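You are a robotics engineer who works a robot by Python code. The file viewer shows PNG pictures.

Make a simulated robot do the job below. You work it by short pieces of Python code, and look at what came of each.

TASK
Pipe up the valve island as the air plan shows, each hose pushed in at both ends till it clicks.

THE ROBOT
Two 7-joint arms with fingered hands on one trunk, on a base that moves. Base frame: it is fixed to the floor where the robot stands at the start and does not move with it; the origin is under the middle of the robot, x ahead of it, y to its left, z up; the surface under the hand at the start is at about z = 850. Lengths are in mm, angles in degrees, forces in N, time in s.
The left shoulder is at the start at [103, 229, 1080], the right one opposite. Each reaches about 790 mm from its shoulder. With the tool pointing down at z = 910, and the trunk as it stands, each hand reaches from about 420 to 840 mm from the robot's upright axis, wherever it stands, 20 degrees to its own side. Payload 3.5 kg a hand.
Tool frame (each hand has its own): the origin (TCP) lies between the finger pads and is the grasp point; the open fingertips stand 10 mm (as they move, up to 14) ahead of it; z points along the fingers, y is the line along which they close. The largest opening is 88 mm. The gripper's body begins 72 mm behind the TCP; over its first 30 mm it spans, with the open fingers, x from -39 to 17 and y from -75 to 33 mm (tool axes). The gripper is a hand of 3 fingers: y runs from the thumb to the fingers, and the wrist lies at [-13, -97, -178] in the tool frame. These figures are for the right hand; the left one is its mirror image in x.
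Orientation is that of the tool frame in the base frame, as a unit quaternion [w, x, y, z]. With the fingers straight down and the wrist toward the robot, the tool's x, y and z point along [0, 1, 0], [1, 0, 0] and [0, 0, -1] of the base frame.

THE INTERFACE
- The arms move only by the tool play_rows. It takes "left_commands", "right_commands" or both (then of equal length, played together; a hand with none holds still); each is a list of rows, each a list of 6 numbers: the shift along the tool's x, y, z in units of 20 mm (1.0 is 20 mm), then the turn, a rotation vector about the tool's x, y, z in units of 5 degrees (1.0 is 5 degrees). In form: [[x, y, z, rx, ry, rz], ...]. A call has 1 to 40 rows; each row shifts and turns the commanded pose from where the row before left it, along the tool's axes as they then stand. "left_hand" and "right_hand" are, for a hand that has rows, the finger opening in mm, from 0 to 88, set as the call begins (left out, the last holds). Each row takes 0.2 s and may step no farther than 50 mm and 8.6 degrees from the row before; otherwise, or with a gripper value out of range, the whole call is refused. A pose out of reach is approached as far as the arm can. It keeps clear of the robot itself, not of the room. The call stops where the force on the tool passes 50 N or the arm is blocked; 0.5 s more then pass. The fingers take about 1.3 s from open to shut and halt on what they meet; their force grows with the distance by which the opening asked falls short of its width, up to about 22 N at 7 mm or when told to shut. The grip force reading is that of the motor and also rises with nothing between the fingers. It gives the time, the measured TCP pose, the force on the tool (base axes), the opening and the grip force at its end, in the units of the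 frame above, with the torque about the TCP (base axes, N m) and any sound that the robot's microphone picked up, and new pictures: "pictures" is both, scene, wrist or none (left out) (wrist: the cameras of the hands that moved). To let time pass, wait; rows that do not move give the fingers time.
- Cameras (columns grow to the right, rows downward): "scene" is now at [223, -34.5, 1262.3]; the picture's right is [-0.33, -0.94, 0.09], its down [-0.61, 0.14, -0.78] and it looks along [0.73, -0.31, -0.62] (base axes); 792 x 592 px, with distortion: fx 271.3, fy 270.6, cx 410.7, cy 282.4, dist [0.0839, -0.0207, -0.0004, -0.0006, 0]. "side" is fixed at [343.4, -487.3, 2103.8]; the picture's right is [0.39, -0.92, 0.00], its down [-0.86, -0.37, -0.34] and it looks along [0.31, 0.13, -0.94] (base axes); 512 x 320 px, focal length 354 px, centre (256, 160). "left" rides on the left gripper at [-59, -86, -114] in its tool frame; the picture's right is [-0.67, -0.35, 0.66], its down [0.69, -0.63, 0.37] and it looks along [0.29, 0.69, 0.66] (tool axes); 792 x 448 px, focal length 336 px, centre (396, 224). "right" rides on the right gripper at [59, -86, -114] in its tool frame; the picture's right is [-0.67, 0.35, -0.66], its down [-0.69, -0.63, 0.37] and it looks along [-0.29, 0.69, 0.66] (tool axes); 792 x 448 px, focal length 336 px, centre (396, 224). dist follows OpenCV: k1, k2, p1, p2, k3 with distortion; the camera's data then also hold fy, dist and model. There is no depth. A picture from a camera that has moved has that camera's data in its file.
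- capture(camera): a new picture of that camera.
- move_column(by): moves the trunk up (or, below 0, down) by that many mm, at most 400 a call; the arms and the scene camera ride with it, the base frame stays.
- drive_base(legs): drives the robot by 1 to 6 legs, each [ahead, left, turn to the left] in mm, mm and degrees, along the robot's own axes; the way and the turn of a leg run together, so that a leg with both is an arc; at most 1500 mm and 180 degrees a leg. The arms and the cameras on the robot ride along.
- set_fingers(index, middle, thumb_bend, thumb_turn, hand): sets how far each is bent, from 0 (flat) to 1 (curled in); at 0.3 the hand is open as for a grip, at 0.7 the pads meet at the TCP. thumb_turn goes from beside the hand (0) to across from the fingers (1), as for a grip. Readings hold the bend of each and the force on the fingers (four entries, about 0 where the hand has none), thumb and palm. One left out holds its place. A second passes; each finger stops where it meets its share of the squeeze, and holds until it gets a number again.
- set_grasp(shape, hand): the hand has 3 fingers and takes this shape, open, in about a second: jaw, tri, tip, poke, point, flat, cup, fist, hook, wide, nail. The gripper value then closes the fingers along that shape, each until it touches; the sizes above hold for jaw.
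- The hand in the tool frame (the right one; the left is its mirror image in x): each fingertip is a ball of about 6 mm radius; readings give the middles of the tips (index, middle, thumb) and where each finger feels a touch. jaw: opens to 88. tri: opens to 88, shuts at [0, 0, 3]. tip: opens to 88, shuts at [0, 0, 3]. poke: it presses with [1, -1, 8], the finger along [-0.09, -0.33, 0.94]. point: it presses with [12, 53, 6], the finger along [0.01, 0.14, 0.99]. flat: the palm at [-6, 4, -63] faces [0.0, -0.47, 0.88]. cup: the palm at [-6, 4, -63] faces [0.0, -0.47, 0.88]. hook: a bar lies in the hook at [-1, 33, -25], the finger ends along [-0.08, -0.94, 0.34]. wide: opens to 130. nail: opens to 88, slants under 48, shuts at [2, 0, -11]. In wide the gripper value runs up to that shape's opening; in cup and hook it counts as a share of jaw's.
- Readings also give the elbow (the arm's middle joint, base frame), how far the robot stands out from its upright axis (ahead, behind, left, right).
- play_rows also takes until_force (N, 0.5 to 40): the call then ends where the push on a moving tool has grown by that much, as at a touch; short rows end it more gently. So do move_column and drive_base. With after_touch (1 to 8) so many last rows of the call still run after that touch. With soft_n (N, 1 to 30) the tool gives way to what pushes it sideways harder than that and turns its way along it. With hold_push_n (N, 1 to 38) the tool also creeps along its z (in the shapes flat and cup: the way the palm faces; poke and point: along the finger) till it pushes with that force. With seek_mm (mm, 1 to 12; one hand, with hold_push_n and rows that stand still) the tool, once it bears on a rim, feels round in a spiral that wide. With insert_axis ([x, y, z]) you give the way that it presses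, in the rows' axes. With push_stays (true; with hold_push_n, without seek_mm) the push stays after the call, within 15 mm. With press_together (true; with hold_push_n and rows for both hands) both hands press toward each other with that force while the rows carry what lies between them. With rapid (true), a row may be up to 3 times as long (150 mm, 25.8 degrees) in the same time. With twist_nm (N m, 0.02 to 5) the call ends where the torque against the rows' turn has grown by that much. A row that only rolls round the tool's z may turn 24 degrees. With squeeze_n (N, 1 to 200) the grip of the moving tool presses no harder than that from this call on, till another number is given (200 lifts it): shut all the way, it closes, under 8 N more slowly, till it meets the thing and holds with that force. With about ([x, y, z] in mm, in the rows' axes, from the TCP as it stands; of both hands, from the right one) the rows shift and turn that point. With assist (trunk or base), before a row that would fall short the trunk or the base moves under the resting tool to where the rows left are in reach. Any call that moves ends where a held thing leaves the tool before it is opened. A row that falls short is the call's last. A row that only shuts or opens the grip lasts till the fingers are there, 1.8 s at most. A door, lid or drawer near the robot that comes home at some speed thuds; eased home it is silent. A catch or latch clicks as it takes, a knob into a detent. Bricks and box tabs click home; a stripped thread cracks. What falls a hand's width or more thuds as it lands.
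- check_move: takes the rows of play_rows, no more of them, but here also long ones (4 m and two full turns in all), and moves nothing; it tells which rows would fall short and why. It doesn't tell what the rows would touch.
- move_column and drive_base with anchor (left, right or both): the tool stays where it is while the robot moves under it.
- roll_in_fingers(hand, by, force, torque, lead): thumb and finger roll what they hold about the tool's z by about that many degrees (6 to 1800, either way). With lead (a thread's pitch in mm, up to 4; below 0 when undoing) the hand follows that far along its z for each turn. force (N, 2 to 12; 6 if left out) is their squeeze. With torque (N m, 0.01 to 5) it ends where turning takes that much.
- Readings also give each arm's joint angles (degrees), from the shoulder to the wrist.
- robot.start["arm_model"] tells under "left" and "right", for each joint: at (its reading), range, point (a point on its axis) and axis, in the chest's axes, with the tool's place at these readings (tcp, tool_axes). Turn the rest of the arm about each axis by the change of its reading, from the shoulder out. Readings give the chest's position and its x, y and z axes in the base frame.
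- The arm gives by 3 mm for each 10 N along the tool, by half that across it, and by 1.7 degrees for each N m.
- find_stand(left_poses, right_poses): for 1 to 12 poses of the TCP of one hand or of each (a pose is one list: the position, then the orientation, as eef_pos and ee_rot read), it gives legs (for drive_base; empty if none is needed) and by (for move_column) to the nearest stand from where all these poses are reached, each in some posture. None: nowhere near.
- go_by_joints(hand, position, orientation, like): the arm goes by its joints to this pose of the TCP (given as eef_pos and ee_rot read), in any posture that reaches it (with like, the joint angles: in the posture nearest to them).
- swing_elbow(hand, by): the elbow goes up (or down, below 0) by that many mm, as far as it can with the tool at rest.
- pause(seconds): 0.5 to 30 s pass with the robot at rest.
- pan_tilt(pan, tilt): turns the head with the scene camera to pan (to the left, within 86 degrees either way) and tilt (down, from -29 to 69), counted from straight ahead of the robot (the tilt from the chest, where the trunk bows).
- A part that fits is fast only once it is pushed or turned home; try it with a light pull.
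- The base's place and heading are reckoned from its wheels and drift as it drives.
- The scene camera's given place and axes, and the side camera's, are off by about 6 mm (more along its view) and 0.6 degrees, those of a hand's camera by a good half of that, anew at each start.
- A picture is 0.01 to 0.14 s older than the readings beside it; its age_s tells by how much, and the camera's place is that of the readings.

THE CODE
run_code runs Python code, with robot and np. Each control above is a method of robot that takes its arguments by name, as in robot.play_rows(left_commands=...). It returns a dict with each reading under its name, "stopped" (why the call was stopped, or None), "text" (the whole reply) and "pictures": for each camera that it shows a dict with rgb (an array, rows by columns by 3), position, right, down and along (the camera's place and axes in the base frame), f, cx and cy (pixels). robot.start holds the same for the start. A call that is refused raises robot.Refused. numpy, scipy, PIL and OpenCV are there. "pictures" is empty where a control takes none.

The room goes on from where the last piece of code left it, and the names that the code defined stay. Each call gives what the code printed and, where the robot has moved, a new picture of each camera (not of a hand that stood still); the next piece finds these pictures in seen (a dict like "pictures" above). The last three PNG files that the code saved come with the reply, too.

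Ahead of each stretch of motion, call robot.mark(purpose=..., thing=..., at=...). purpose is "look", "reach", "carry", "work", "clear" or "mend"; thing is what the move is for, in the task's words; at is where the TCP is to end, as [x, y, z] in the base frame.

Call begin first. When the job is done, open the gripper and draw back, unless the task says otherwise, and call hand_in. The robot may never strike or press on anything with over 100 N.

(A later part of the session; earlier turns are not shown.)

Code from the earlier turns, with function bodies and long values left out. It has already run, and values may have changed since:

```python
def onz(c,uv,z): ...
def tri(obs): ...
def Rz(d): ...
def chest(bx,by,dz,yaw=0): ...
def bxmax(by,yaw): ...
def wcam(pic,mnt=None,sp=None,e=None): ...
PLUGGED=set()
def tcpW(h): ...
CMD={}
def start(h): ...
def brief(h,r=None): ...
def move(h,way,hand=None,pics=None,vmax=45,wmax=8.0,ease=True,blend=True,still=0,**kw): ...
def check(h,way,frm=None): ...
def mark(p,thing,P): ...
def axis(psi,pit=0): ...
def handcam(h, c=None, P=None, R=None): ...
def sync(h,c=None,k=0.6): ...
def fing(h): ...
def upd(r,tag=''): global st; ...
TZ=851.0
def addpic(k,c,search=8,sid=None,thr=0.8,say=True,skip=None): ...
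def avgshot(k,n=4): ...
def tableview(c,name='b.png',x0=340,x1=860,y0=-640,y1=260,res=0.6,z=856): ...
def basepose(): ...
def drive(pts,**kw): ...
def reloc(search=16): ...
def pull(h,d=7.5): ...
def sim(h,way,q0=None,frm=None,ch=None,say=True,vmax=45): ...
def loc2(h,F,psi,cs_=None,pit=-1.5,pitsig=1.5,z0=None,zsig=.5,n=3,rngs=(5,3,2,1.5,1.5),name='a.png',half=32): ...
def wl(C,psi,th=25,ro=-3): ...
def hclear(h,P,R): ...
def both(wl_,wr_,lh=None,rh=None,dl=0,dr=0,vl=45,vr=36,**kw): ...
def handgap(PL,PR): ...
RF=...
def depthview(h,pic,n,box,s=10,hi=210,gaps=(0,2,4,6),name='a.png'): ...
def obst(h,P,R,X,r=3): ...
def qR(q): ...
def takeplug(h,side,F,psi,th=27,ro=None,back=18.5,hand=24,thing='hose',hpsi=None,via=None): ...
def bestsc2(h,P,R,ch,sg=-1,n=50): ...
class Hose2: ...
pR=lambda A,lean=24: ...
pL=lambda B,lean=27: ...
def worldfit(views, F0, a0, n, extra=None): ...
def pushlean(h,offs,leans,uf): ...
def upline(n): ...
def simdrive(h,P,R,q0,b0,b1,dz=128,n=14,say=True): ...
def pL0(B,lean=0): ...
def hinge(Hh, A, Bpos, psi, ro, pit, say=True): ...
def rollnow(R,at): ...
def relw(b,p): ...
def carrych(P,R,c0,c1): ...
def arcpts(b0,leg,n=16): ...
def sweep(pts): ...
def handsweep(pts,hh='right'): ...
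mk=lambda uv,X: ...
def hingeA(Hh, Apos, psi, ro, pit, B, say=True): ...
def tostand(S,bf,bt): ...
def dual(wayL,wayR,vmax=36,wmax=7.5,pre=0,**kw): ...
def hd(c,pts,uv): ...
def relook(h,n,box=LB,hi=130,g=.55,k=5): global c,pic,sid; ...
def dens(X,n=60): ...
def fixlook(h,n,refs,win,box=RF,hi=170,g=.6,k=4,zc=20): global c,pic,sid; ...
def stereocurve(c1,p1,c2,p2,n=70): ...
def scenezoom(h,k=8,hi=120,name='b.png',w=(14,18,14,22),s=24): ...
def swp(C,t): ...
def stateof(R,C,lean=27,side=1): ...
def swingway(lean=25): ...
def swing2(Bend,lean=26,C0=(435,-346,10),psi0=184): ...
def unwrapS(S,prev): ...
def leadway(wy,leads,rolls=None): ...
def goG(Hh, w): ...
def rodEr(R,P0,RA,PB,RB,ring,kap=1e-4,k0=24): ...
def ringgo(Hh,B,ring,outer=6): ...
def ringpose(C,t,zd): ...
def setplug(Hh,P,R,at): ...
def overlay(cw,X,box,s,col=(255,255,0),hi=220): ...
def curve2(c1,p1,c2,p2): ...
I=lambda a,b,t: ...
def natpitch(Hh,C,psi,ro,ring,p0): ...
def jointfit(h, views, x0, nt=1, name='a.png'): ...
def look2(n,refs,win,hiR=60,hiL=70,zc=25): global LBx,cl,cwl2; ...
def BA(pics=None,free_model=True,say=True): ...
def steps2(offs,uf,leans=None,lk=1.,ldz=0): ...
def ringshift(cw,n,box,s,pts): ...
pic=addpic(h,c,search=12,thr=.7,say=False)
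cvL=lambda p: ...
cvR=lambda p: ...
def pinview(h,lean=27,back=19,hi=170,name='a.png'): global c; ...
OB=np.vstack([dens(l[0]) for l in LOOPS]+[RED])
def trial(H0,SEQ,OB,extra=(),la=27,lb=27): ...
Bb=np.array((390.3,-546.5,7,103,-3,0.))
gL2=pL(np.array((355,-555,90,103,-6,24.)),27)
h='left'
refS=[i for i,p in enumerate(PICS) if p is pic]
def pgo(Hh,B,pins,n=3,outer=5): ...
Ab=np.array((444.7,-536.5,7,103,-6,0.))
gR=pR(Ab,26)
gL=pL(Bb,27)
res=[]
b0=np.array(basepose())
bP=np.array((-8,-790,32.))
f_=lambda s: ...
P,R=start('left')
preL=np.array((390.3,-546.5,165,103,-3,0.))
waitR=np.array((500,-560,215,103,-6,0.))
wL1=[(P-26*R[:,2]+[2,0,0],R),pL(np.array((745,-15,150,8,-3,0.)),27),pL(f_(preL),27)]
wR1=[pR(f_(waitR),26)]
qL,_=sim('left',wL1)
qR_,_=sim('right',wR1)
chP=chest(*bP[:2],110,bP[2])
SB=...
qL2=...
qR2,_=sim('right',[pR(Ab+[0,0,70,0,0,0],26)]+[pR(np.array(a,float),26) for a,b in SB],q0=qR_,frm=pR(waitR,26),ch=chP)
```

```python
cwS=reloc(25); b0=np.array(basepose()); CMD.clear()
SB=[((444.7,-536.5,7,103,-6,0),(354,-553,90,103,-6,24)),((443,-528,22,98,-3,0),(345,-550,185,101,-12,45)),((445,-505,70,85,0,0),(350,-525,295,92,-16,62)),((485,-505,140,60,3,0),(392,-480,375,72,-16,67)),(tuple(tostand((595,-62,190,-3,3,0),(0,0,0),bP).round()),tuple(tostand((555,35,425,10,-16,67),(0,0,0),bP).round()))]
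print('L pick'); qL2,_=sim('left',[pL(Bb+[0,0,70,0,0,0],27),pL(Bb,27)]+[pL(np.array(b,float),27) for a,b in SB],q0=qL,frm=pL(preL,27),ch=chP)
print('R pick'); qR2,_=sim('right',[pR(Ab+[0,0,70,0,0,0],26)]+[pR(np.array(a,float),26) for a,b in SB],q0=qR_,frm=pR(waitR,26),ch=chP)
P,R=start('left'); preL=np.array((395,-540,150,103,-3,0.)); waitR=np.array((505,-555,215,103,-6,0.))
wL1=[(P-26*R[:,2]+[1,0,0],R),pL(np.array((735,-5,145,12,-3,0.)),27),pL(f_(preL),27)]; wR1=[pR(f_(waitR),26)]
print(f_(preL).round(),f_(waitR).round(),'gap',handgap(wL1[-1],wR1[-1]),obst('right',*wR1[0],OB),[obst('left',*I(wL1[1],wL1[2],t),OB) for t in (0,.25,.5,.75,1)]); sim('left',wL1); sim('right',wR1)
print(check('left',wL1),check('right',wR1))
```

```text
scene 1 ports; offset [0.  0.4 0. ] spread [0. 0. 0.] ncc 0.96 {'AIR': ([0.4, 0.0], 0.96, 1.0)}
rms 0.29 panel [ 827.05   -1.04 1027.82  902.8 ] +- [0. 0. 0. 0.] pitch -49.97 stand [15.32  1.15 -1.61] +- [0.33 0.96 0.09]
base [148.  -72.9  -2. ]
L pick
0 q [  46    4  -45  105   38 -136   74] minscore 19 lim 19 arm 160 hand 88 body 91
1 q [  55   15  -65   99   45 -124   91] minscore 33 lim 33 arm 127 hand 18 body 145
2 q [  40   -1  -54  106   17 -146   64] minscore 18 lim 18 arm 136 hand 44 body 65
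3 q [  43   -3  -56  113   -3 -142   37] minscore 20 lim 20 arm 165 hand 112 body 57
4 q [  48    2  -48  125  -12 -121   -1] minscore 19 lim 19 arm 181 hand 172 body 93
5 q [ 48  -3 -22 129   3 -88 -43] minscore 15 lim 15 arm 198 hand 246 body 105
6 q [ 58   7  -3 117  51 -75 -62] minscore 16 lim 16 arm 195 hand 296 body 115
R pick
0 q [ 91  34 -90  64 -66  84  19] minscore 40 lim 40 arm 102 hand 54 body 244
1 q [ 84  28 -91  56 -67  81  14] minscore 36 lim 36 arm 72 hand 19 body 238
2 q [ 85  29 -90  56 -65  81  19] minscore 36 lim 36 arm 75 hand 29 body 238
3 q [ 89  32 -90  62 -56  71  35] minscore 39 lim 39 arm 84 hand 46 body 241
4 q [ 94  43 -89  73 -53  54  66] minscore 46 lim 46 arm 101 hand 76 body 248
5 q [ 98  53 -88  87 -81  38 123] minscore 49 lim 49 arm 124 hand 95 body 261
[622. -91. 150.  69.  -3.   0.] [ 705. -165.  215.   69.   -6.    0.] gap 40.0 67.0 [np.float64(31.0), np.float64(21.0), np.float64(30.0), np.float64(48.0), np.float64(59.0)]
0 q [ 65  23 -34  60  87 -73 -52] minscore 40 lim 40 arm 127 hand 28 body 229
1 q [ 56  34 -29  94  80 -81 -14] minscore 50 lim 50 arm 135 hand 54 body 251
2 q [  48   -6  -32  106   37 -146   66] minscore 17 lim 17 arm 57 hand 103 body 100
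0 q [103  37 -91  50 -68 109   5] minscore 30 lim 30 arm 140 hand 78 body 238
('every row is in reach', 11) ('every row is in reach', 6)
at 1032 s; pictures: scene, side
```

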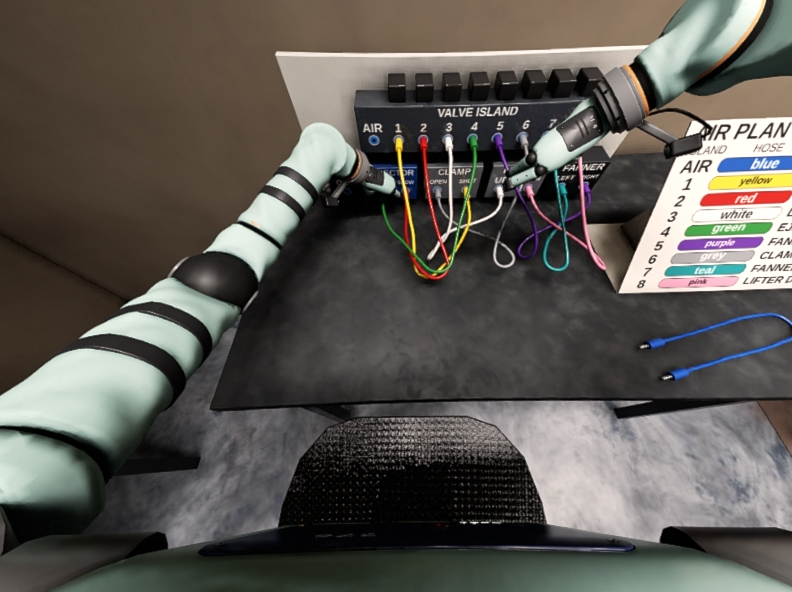

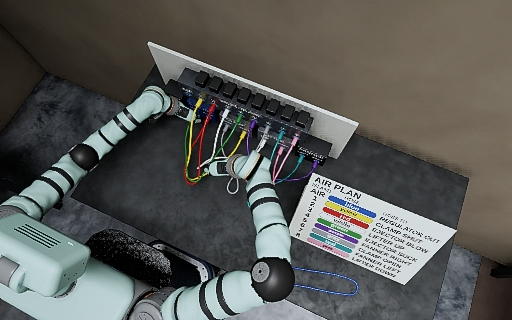

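```python
mark('clear','green hose plug in SUCK',wL1[1][0])
r=upd(robot.play_rows(left_commands=[[0]*6]*2,left_hand=24),'open')
P,R=start('left'); wL1[0]=(P-26*R[:,2],R)
r=move('left',wL1[:1],vmax=16)
mark('reach','blue hose plugs',pL(preL,27)[0])
r=both(wL1[1:],wR1,dr=2,vl=40,vr=30); print(handgap(tcpW('left'),tcpW('right')))
cwS=reloc(); path=[(20,-330,6),tuple(bP)]; print(sweep(path)); handsweep(path); print(sweep([tuple(bP)]))
```

```text
left t=1035.7 P=[800.7 -36.  917.3] F=[0.2 0.5 0.8] M=[0.01 0.   0.03] w=24.5 g=0.0 q=[ 61  19 -24  62  81 -80 -51] el=[ 475.  185. 1033.] err=[-5.2 -2.6  0.4] 0.1deg
   left joints allow a turn about the tool's z of : [40.0, -100.0]
left t=1038.4 P=[619.4 -87.7 991.9] F=[-0.6 -0.9  0.3] M=[ 0.01  0.01 -0.03] w=24.5 g=0.1 q=[  50   -2  -36  107   48 -152   77] el=[418.  95. 968.] err=[-6.3 -1.8 -0.1] 0.3deg
right t=1038.4 P=[ 707.1 -160.3 1056.5] F=[-0.8  0.1  0.1] M=[0.   0.01 0.02] w=25.1 g=0.0 q=[ 112   34 -116   49  -44  104   -2] el=[ 486. -349. 1281.] err=[ 0.4 -1.  -0.2] 0.4deg
44.0
scene 2 ports; offset [ 0.   0.5 -0.2] spread [0. 0. 0.] ncc 0.94 {'AIR': ([0.5, -0.2], 0.96, 1.0), 'OUT': ([0.5, -0.3], 0.94, 1.0)}
rms 0.28 panel [ 827.05   -1.04 1027.82  902.8 ] +- [0. 0. 0. 0.] pitch -49.97 stand [15.32  1.16 -1.61] +- [0.33 0.95 0.09]
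base [146.9 -73.7  -2. ]
base [37, 47, 57, 66, 76, 84, 92, 99, 107, 114, 121, 128, 135, 141, 148, 154, 154, 160, 165, 169, 173, 176, 177, 177, 176, 174, 172, 169, 165, 161, 155, 149]
left [67, 67, 67, 67, 67, 67, 67, 68, 69, 71, 74, 77, 81, 86, 91, 96, 96, 105, 114, 123, 132, 141, 142, 142, 142, 142, 142, 142, 142, 142, 142, 142]
right [80, 87, 94, 101, 108, 114, 121, 127, 120, 110, 100, 91, 82, 75, 68, 63, 63, 60, 58, 57, 58, 60, 63, 65, 67, 69, 70, 72, 72, 73, 73, 73]
[37 67 57]
[(705, -166, 345), (690, -185, 325), (676, -204, 306), (662, -223, 287), (649, -242, 267), (635, -262, 247), (622, -282, 227), (610, -302, 207), (597, -323, 187), (585, -343, 166), (585, -343, 166), (572, -365, 145), (559, -387, 123), (548, -409, 100), (538, -432, 78), (529, -456, 56), (522, -480, 37), (515, -504, 29), (510, -529, 33), (506, -554, 37)]
base [37, 62, 80, 96, 110, 123, 134, 144, 151, 156, 159, 160, 160, 158, 155, 149]
left [67, 67, 67, 69, 77, 87, 100, 114, 128, 142, 142, 142, 142, 142, 142, 142]
right [80, 94, 108, 120, 126, 106, 87, 71, 59, 52, 53, 59, 64, 68, 71, 73]
[37 67 52]
at 1038 s; pictures: scene, right, left, side
```

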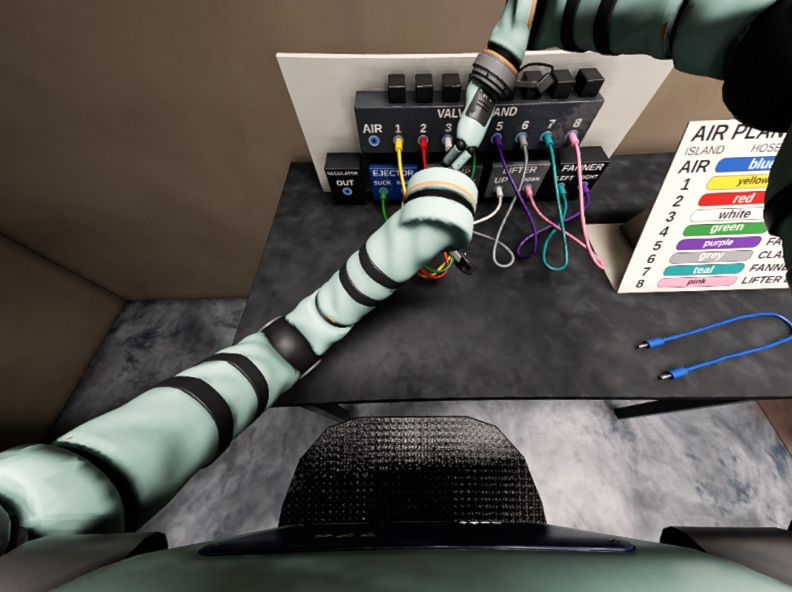

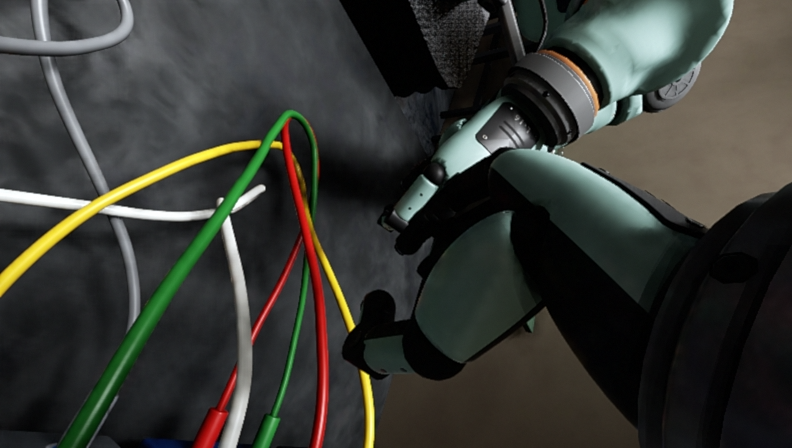

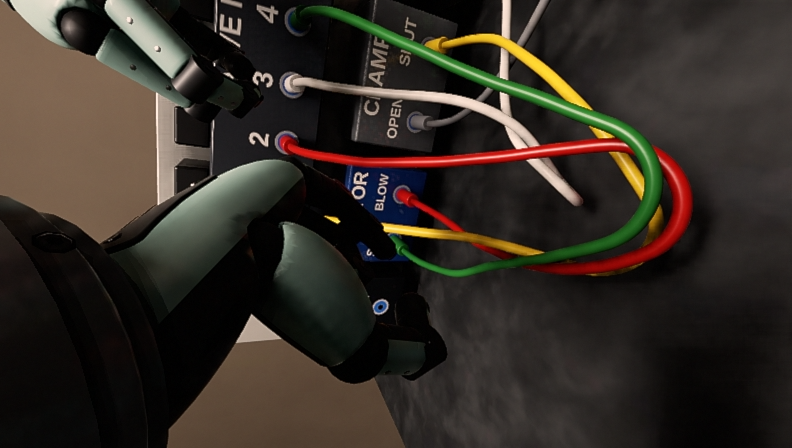

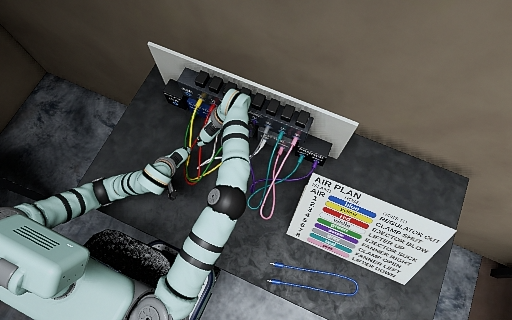

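```python
mark('reach','blue hose plugs',pL(preL,27)[0])
r=drive([tuple(bP)]); print(np.round(basepose(),1))
for hh in ('left','right'): brief(hh)
cs=avgshot('scene',3); picS=addpic('scene',cs,search=30); cwS=wcam(picS); tableview(cwS,'a.png',330,600,-860,-440,.4,857)
```

```text
legs [[-339.8, -661.5, 34.0]]
[  -7.5 -792.    31.7]
left t=1042.5 P=[ 396.  -538.3  991.2] F=[ 0.  -0.2 -0.7] M=[-0.01  0.    0.  ] w=24.5 g=0.1 q=[  50   -2  -36  107   48 -152   76] el=[ 126. -501.  968.]
right t=1042.5 P=[ 506.6 -550.7 1054.7] F=[1.2 0.  0.1] M=[0.01 0.   0.  ] w=25.1 g=0.2 q=[ 112   34 -116   50  -44  104   -2] el=[ 432. -831. 1281.]
scene 1 ports; offset [ -0.2 -10.1   1.3] spread [0. 0. 0.] ncc 0.93 {'AIR': ([-10.1, 1.3], 0.93, 1.0)}
at 1043 s; pictures: scene, right, left, side, a.png
```

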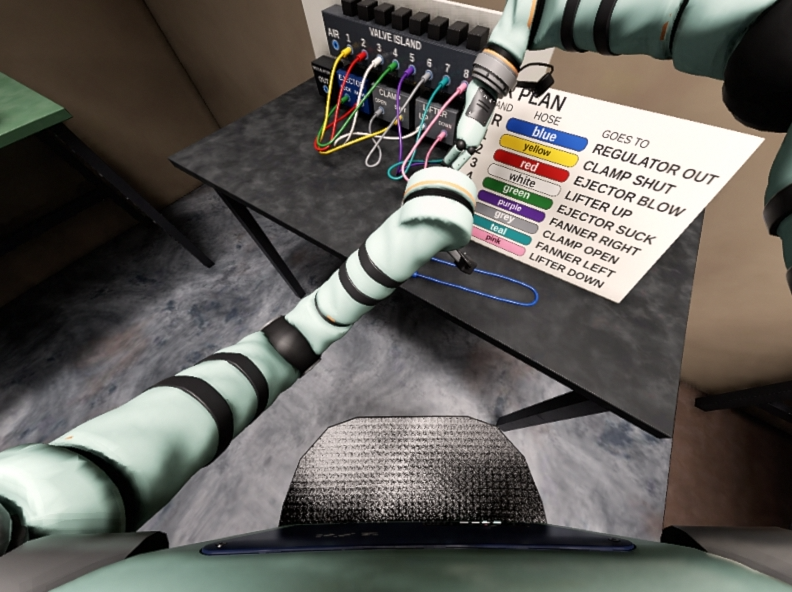

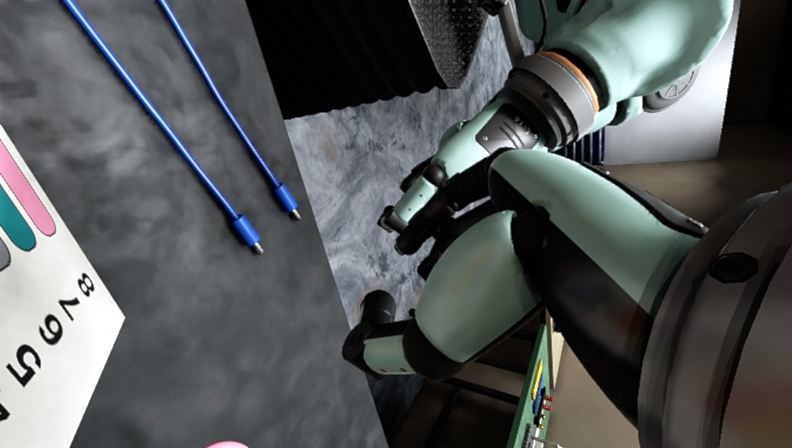

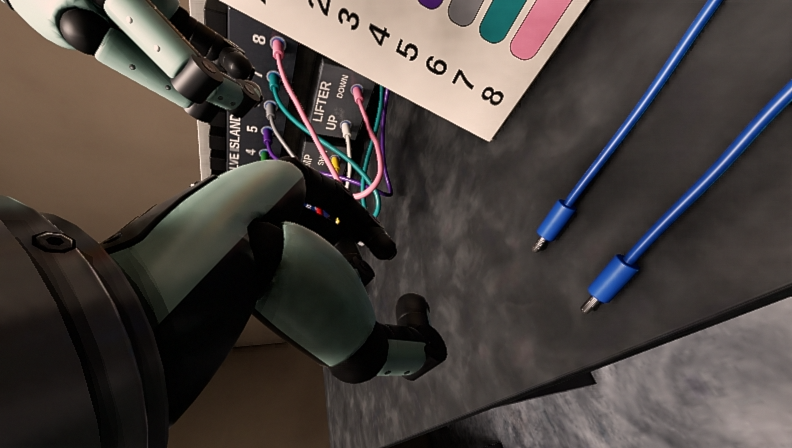

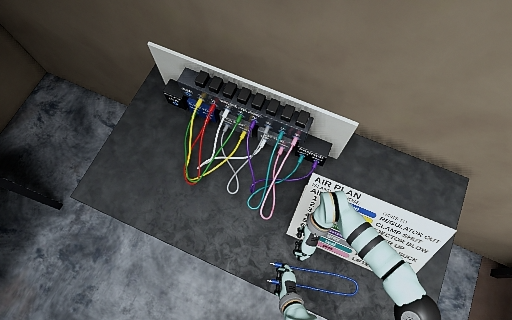

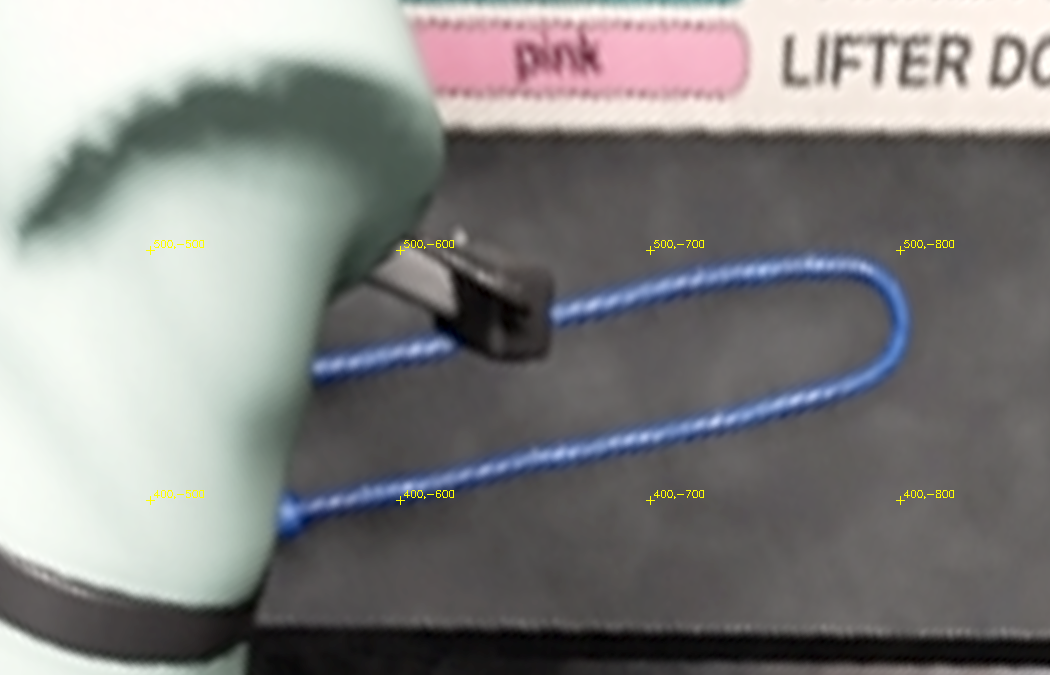

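```python
cR=avgshot('right',3); cwR=handcam('right',cR,*sync('right',cR)); cL=avgshot('left',3); cwL=handcam('left',cL,*sync('left',cL))
for nm,uL,uR in (('A tip',(537,248),(260,252)),('A rear',(566,204),(236,216)),('B tip',(585,309),(297,218)),('B rear',(630,262),(280,186))):
    print(nm,onz(cwL,uL,TZ+7).round(1),onz(cwR,uR,TZ+7).round(1),np.round(tri([(cwL,uL),(cwR,uR)])[0],1))
print('card corner',onz(cwL,(490,141),TZ+1).round(),onz(cwR,(125,317),TZ+1).round())
FB,psiB,pitB=loc2('left',(385,-530,TZ+7),103,cwR,half=45,name='a.png'); print(FB,psiB,pitB)
FA,psiA,pitA=loc2('right',(440,-520,TZ+7),103,cwL,half=45,name='b.png'); print(FA,psiA,pitA)
```

```text
A tip [ 439.  -510.8  858. ] [ 441.  -510.7  858. ] [ 439.9 -509.7  856.2]
A rear [ 449.5 -549.1  858. ] [ 448.7 -552.2  858. ] [ 448.8 -551.2  859.2]
B tip [ 385.3 -519.8  858. ] [ 387.  -521.3  858. ] [ 385.6 -520.   856.9]
B rear [ 394.7 -561.   858. ] [ 393.3 -559.9  858. ] [ 394.3 -560.7  859. ]
card corner [ 556. -519.  852.] [ 551. -521.  852.]
plug [ 387.2 -530.2  858.2] psi 105.4 pit -2.0 cam shifts [-0.  -0.1  1.2 -0.4]
[ 387.15 -530.22  858.23] 105.42877510751234 -1.9610935975312762
plug [ 440.4 -519.7  858.2] psi 104.1 pit -2.0 cam shifts [ 0.1 -0.1 -0.5 -0.3]
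[ 440.45 -519.68  858.24] 104.06648163960568 -1.9867106952851943
at 1043 s; pictures: a.png, b.png
```

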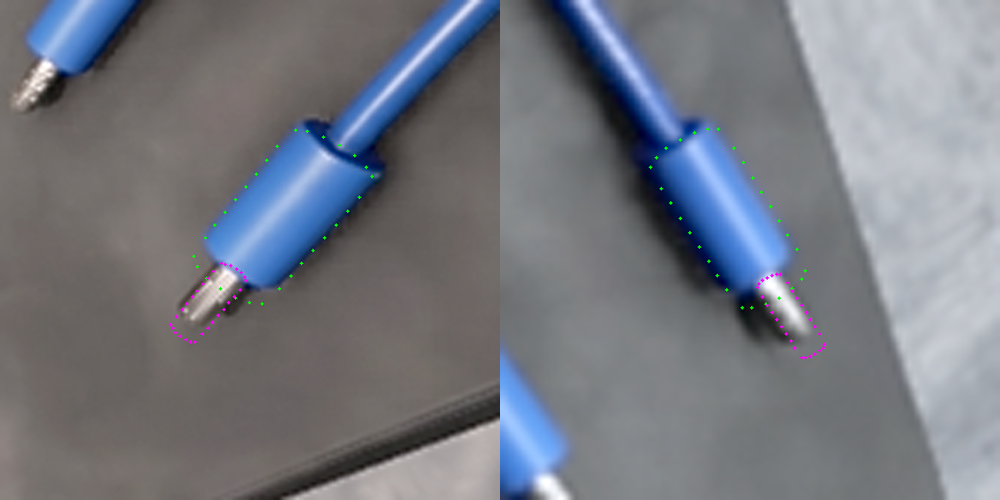

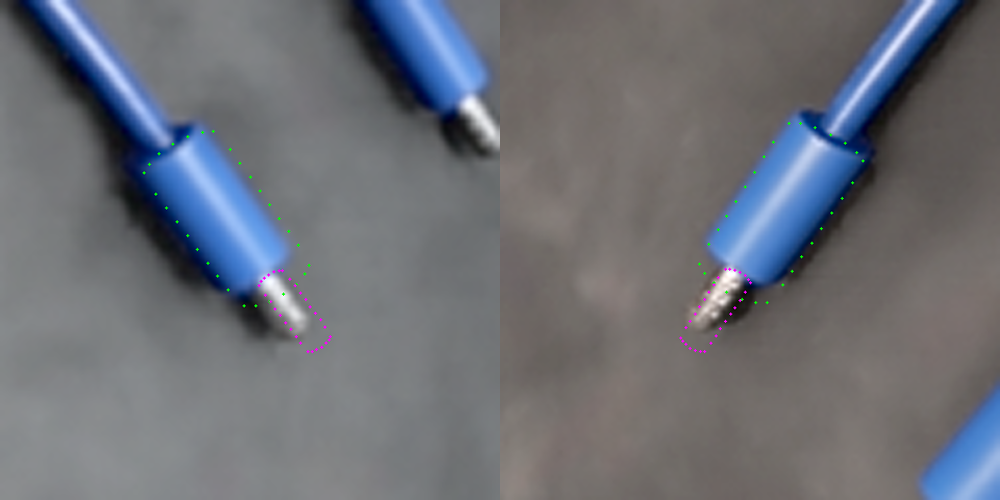

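```python
FB,psiB,pitB=loc2('left',(388.3,-534,TZ+7),103,cwR,half=45,name='a.png',rngs=(2,1.5,1.5))
FA,psiA,pitA=loc2('right',(442.3,-524,TZ+7),103,cwL,half=45,name='c.png',rngs=(2,1.5,1.5))
C=FB-19*axis(psiB,0); w=wl((C[0],C[1],70),psiB,27,-3); print(check('left',[w]),handgap(w,start('right')))
mark('reach','blue hose plug',wl((C[0],C[1],7),psiB,27,-3)[0]); r=move('left',[w],vmax=30)
FB,psiB,pitB=loc2('left',FB,psiB,None,half=45,name='b.png',rngs=(2.5,2,1.5,1.5)); print(FB,psiB)
```

```text
plug [ 388.4 -533.   857.6] psi 105.3 pit -1.2 cam shifts [ 0.1  0.  -0.2 -0.2]
plug [ 442.5 -522.6  857.7] psi 103.6 pit -1.5 cam shifts [-0.1 -0.1  0.1  0.2]
('every row is in reach', 2) 97.0
left t=1044.4 P=[ 393.4 -547.2  913.7] F=[-0.2  0.2 -0.2] M=[0.03 0.01 0.  ] w=24.5 g=0.1 q=[  48    5  -48  102   41 -138   81] el=[ 105. -480.  954.] err=[ 0.  -2.4  1.7] 0.2deg
   left joints allow a turn about the tool's z of : [110.0, -40.0]
plug [ 387.9 -531.5  857.6] psi 102.2 pit -1.8 cam shifts [0.1 0. ]
[ 387.88 -531.53  857.59] 102.23809264649199
at 1044 s; pictures: scene, left, side, a.png, c.png, b.png
```

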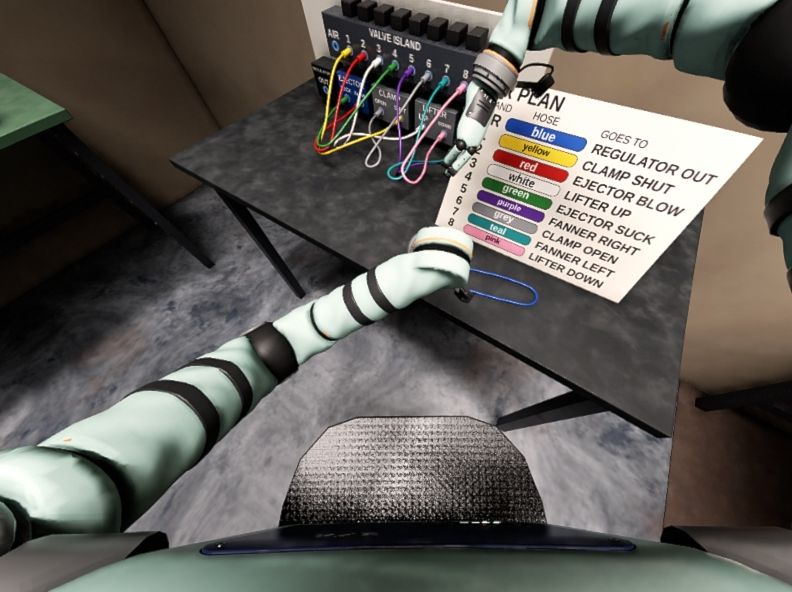

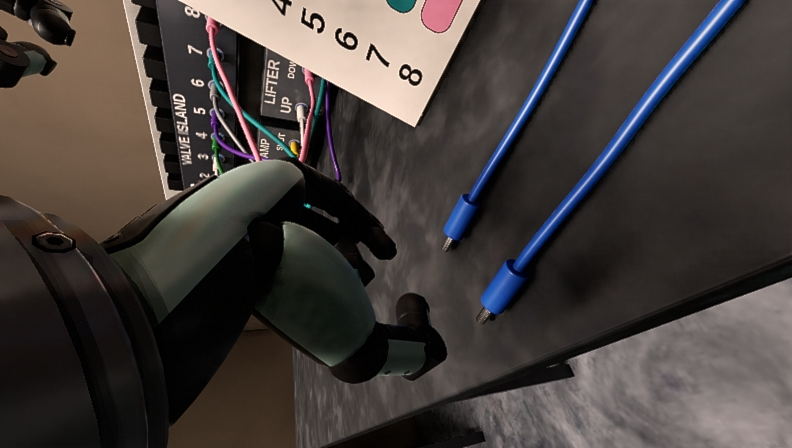

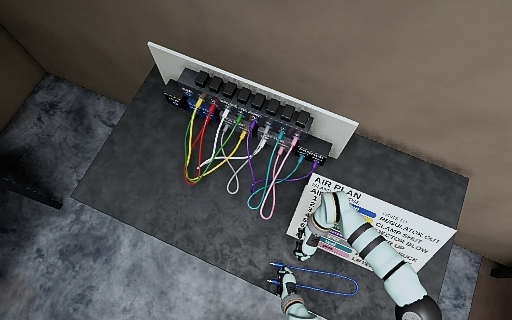

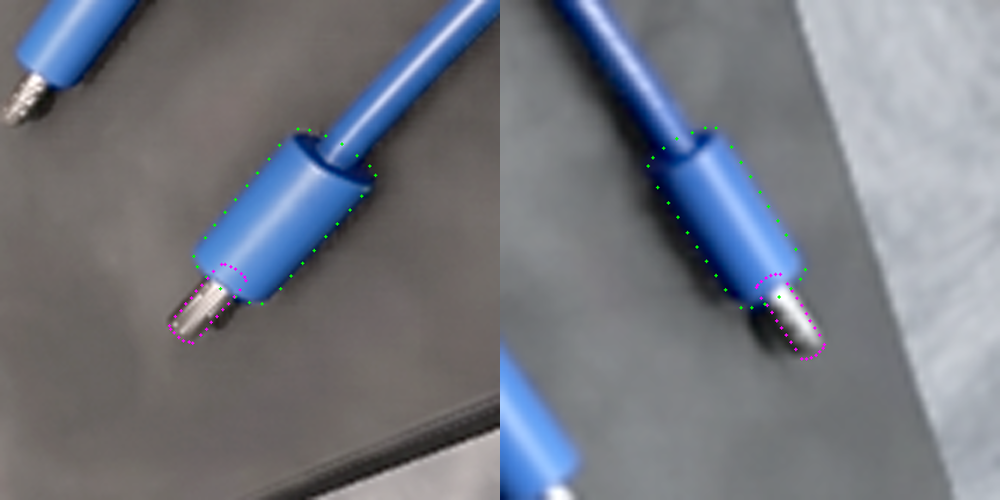

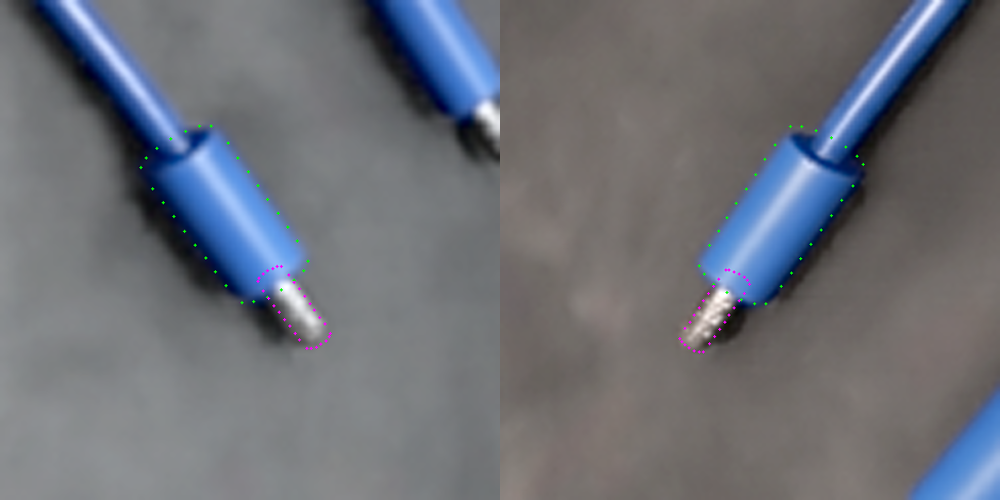

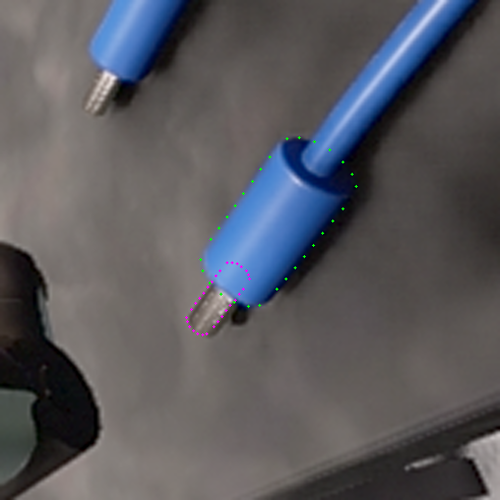

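```python
FB=np.array([388.0,-531.9,857.6]); psiB=104.2
r=takeplug('left',-1,FB,psiB,th=28,ro=-3,back=19,thing='blue hose plug')
if r is not None: pinview('left',lean=28)
```

```text
left t=1045.6 P=[ 392.3 -543.8  852.2] F=[ 1.2 -1.2 -0.3] M=[ 0.   -0.01 -0.01] w=24.5 g=0.1 q=[  47    9  -57   97   36 -125   82] el=[  92. -458.  957.] err=[-0.4 -0.2 -0.4] 0.3deg
   left joints allow a turn about the tool's z of : [110.0, -40.0]
off [-0.2 -0.4  0.2]
stopped PIN [ 392.5 -551.1    6.1] F [0.6, 0.1, 1.2]
left t=1049.4 P=[ 392.1 -545.   847.7] F=[ 0.1 -0.3  2.2] M=[-0.01  0.    0.01] w=8.5 g=15.5 q=[  47   10  -57   97   35 -124   82] el=[  92. -457.  956.] err=[-0.4 -0.6 -0.5] 0.1deg
   left_mean force : [0.02, 0.06, 1.16]
   left_touch : [[-2.6, 5.5, -8.7], None, [-2.5, -9.1, -11.7]]
   right_mean force : [0.06, 0.03, 0.07]
   left joints allow a turn about the tool's z of : [110.0, -40.0]
  tips [[-3.2, 9.1, -10.5], [7.6, -2.1, -49.1], [-2.0, -12.9, -12.6]] ff [10.9, 0.0, 0.1, 0.0, 9.0, 0.0] touch [[-2.6, 5.5, -8.7], None, [-2.5, -9.1, -11.7]]
at 1049 s; pictures: scene, left, side, a.png
```

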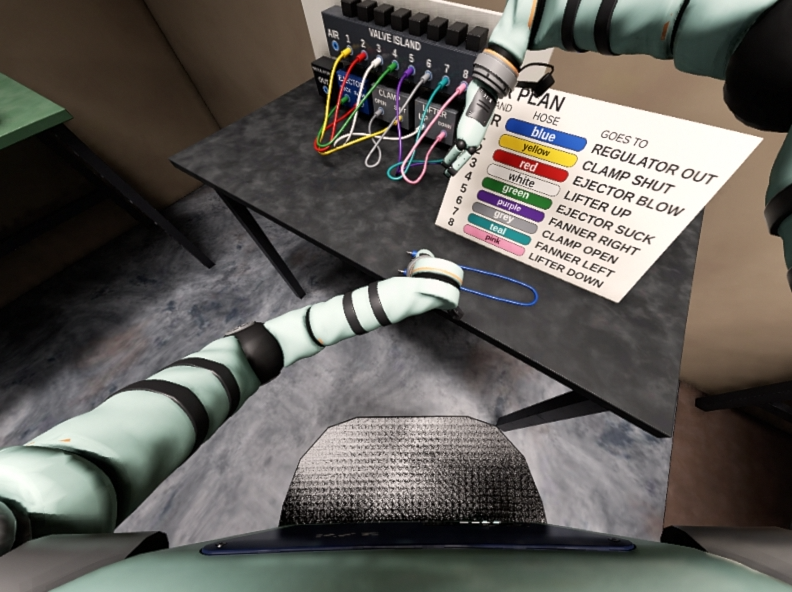

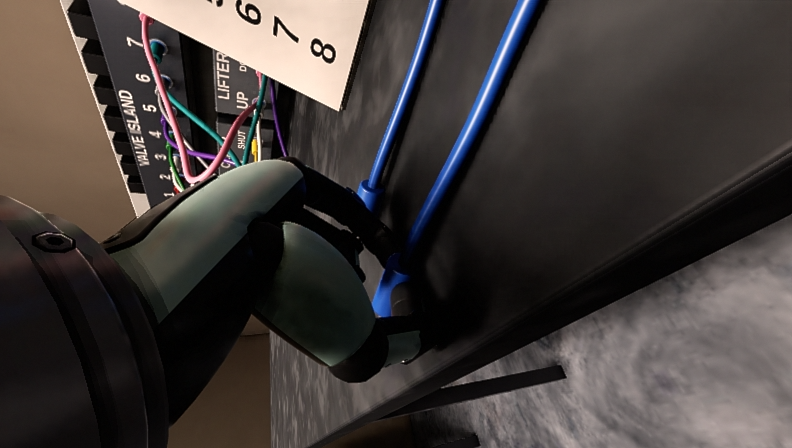

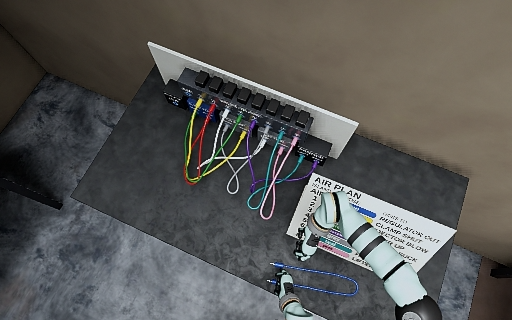

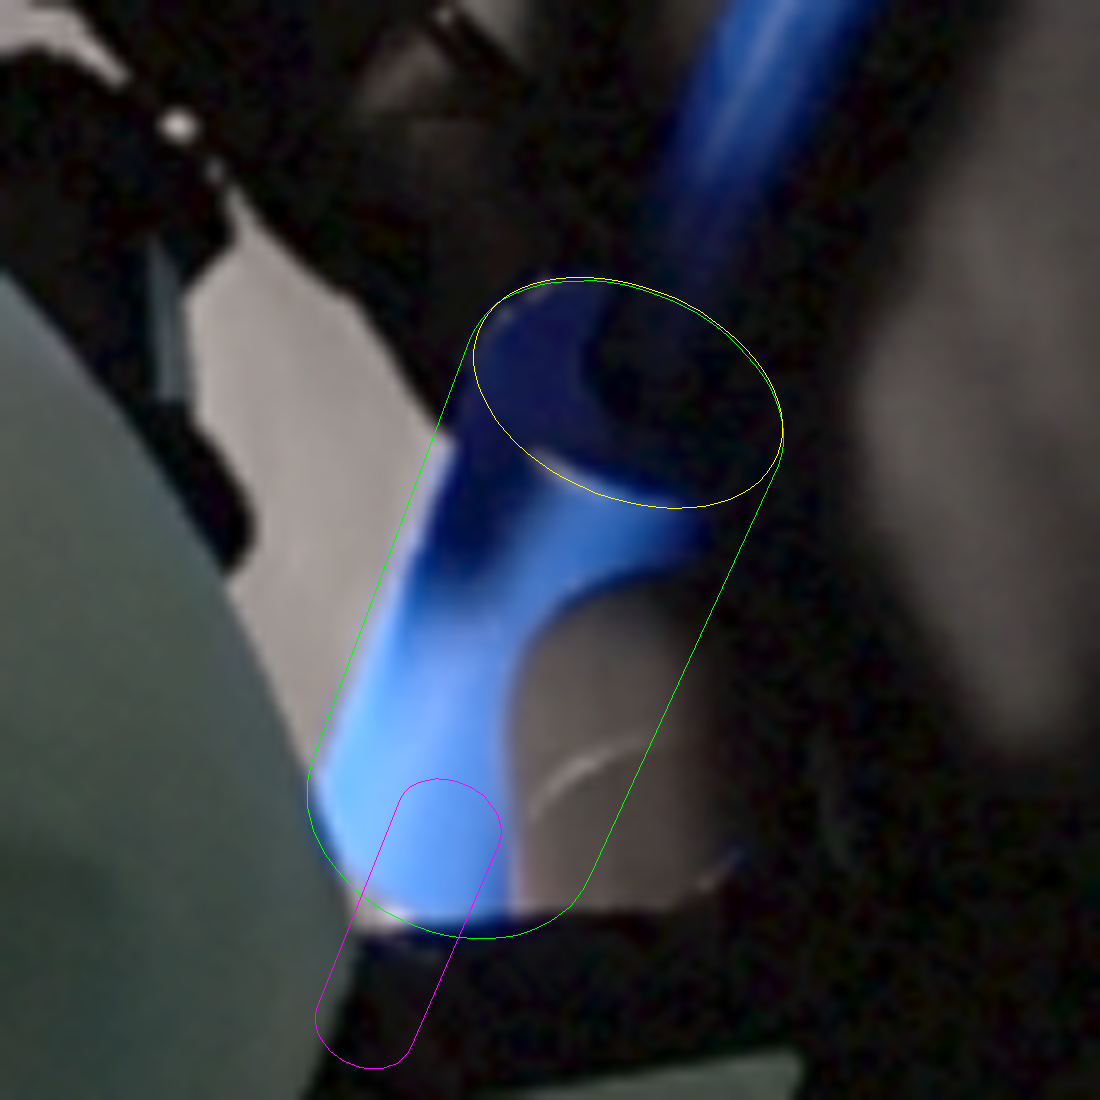

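```python
CA=FA-19*axis(psiA,0); Ab=np.array((CA[0],CA[1],7,103.6,-6,0.)); Bb=np.array((392.5,-551,7,104.2,-3,0.))
bp=[(458,-590,4),(474,-655,4),(488,-720,4),(495,-765,4),(490,-793,4),(470,-803,4),(450,-790,4),(438,-750,4),(424,-690,4),(410,-620,4),(400,-580,5)]
H8=Hose2(Ab,Bb,bp,180); print(H8.go(Ab,Bb))
B1=(358,-572,92,108,-6,28)
SB=[(tuple(Ab.round(1)),B1),((445,-532,22,98,-3,0),(348,-560,185,103,-12,48)),((445,-505,70,85,0,0),(350,-528,295,92,-16,63)),((485,-505,140,60,3,0),(392,-480,378,72,-16,67)),(tuple(tostand((595,-62,190,-3,3,0),(0,0,0),bP).round()),tuple(tostand((555,35,428,10,-16,67),(0,0,0),bP).round()))]
SB=[(tuple(float(x) for x in a),tuple(float(x) for x in b)) for a,b in SB]
Hh=trial(H8,SB,OB,la=28,lb=28)
wB=pL(np.array(B1,float),28); print('gaps',[handgap(wB,pR(Ab+[0,0,z,0,0,0],28)) for z in (0,30,63)],[handgap(wB,I(start('right'),pR(Ab+[0,0,63,0,0,0],28),t)) for t in (0,.3,.6,.8)])
print('card',hclear('right',*pR(Ab,28)),[hclear('right',*I(start('right'),pR(Ab+[0,0,63,0,0,0],28),t)).min() for t in (0,.3,.6,1)],[hclear('right',*pR(np.array(a),28)).min() for a,b in SB])
sim('left',[pL(np.array(b),28) for a,b in SB]); print(check('left',[pL(np.array(b),28) for a,b in SB])); print(check('right',[pR(Ab+[0,0,63,0,0,0],28)]+[pR(np.array(a),28) for a,b in SB]))
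```

```text
len 535
mA [-0. -4. -2.] mB [-0. -4. -0.] apex [ 474. -801.    3.] zmin 3
(447.0, -541.1, 7.0, 103.6, -6.0, 0.0) (358.0, -572.0, 92.0, 108.0, -6.0, 28.0) mA [-0. -4. -7.] mB [-0. -4.  1.] apex [ 446. -802.    2.] zmin 2 loop gap 221.0 hands 35.0 obstR 171.0
(445.0, -532.0, 22.0, 98.0, -3.0, 0.0) (348.0, -560.0, 185.0, 103.0, -12.0, 48.0) mA [  2.  -5. -14.] mB [-1. -3. -7.] apex [ 337. -755.    5.] zmin 2 loop gap 213.0 hands 94.0 obstR 168.0
(445.0, -505.0, 70.0, 85.0, 0.0, 0.0) (350.0, -528.0, 295.0, 92.0, -16.0, 63.0) mA [  3.   1. -14.] mB [-1.  4. -9.] apex [ 280. -684.   95.] zmin 70 loop gap 189.0 hands 118.0 obstR 156.0
(485.0, -505.0, 140.0, 60.0, 3.0, 0.0) (392.0, -480.0, 378.0, 72.0, -16.0, 67.0) mA [  3.   2. -15.] mB [ -1.   8. -10.] apex [ 260. -589.  180.] zmin 140 loop gap 178.0 hands 130.0 obstR 171.0
(529.0, -527.0, 190.0, 29.0, 3.0, 0.0) (444.0, -466.0, 428.0, 42.0, -16.0, 67.0) mA [  3.   1. -13.] mB [-1.  6. -9.] apex [ 285. -502.  222.] zmin 190 loop gap 197.0 hands 131.0 obstR 191.0
gaps [np.float64(35.0), np.float64(16.0), np.float64(12.0)] [np.float64(115.0), np.float64(76.0), np.float64(41.0), np.float64(20.0)]
card [ 14.  45.  66.  90. 106. 117.  57.  39.] [np.float64(67.0), np.float64(60.0), np.float64(54.0), np.float64(45.0)] [np.float64(14.0), np.float64(25.0), np.float64(63.0), np.float64(95.0), np.float64(97.0)]
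0 q [  39   -8  -54   96   10 -148   65] minscore 15 lim 15 arm 130 hand 43 body 48
1 q [  44   -3  -58  107   -3 -145   39] minscore 16 lim 16 arm 155 hand 99 body 54
2 q [  49    4  -50  124  -12 -122    1] minscore 20 lim 20 arm 180 hand 164 body 99
3 q [ 48   1 -23 128   3 -88 -39] minscore 15 lim 15 arm 207 hand 244 body 112
4 q [ 57   9  -4 116  50 -72 -64] minscore 17 lim 17 arm 201 hand 297 body 113
('every row is in reach', 16)
('every row is in reach', 15)
at 1049 s; pictures: scene, side, a.png
```

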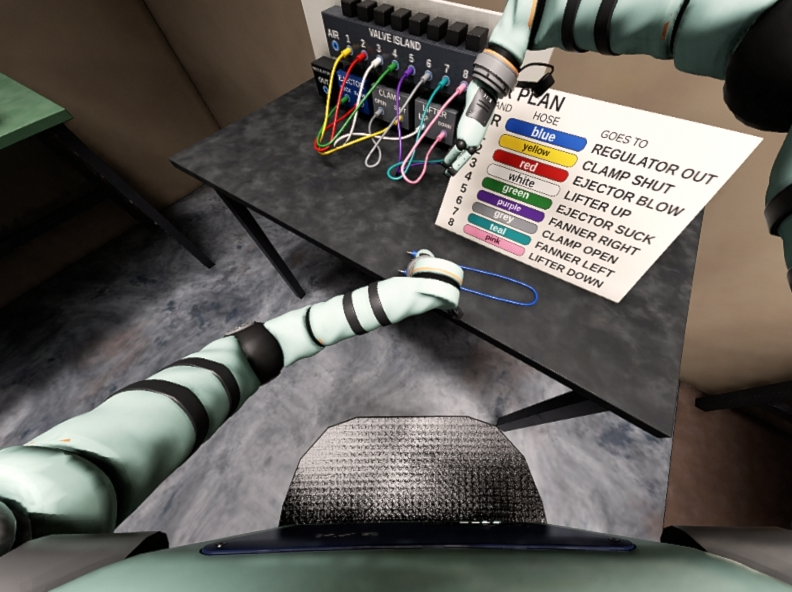

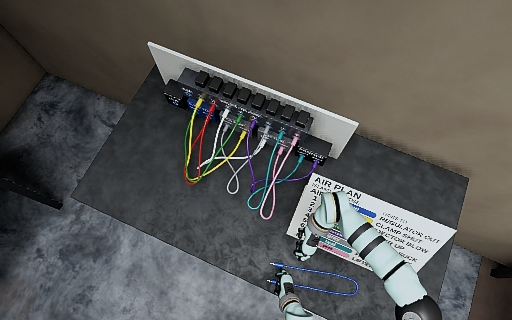

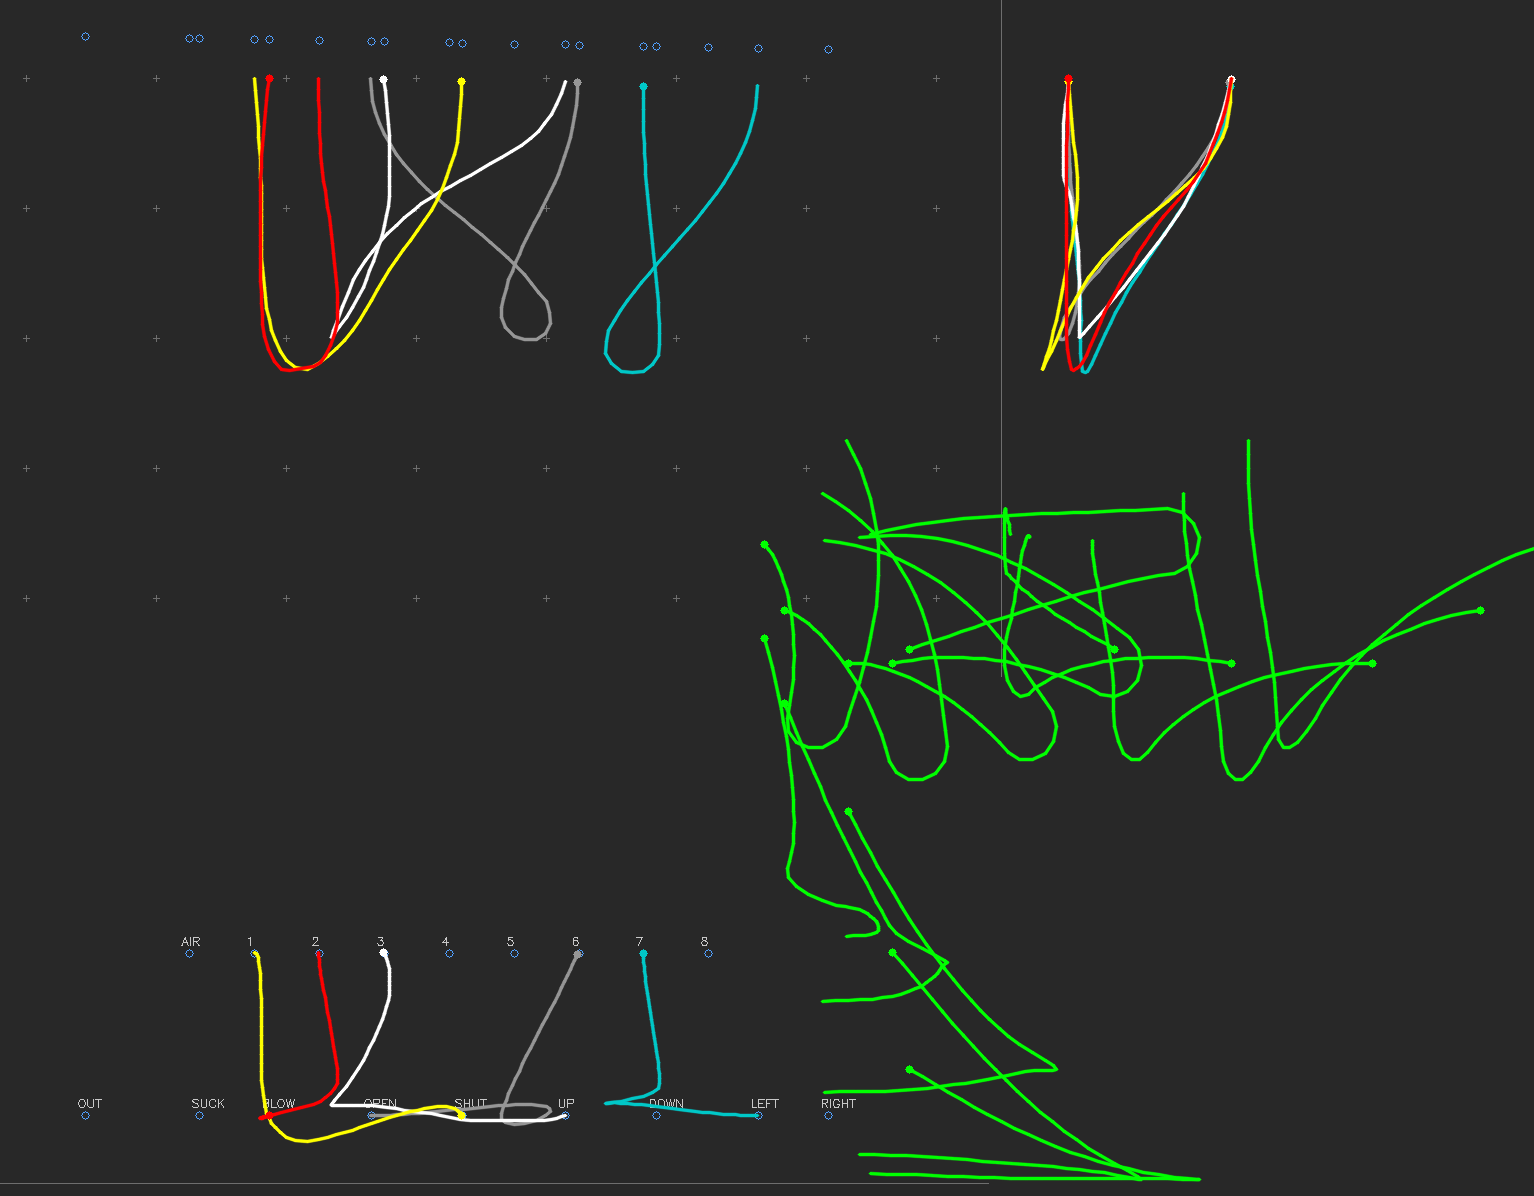

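```python
B1=(355,-572,95,108,-6,29); wB=pL(np.array(B1,float),28); wA=pR(Ab+[15,3,63,0,0,0],28); print(handgap(wB,wA),hclear('right',*wA).min())
mark('carry','blue hose',wB[0])
r=both([pL(np.array((388,-553,26,105,-3,7.)),28),wB],[wA],dr=3,vl=26,vr=32); fing('left'); print(handgap(tcpW('left'),tcpW('right')))
pinview('left',lean=28)
cL=avgshot('left',3); cwL=handcam('left',cL,*sync('left',cL))
FA2,psiA2,pitA=loc2('right',FA,psiA,None,half=45,name='b.png',rngs=(3,2,1.5,1.5))
```

```text
29.0 32.0
left t=1051.9 P=[ 353.7 -562.2  940.7] F=[ 0.  -0.1  0.5] M=[ 0.   -0.01  0.06] w=7.4 g=9.9 q=[  44   -4  -58   98   30 -164   83] el=[ 103. -528.  941.] err=[-0.3 -0.3 -0.7] 0.4deg
right t=1051.9 P=[ 459.3 -533.2  913.3] F=[ 0.4  0.1 -0.4] M=[ 0.01 -0.02 -0.01] w=25.1 g=0.2 q=[  99   30 -112   57  -40   80    4] el=[ 440. -823. 1209.] err=[-0.9 -1.4  1.4] 0.2deg
  tips [[-3.3, 8.3, -9.9], [6.4, -2.3, -50.1], [-2.5, -13.1, -12.0]] ff [9.1, 0.1, 0.0, 0.0, 9.1, 0.1] touch [[-2.3, 5.1, -11.2], None, [-2.8, -9.4, -10.8]]
29.0
plug [ 445.1 -523.6  857.9] psi 104.8 pit -1.7 cam shifts [-0. -0.]
at 1052 s; pictures: scene, right, left, side, a.png, b.png
```

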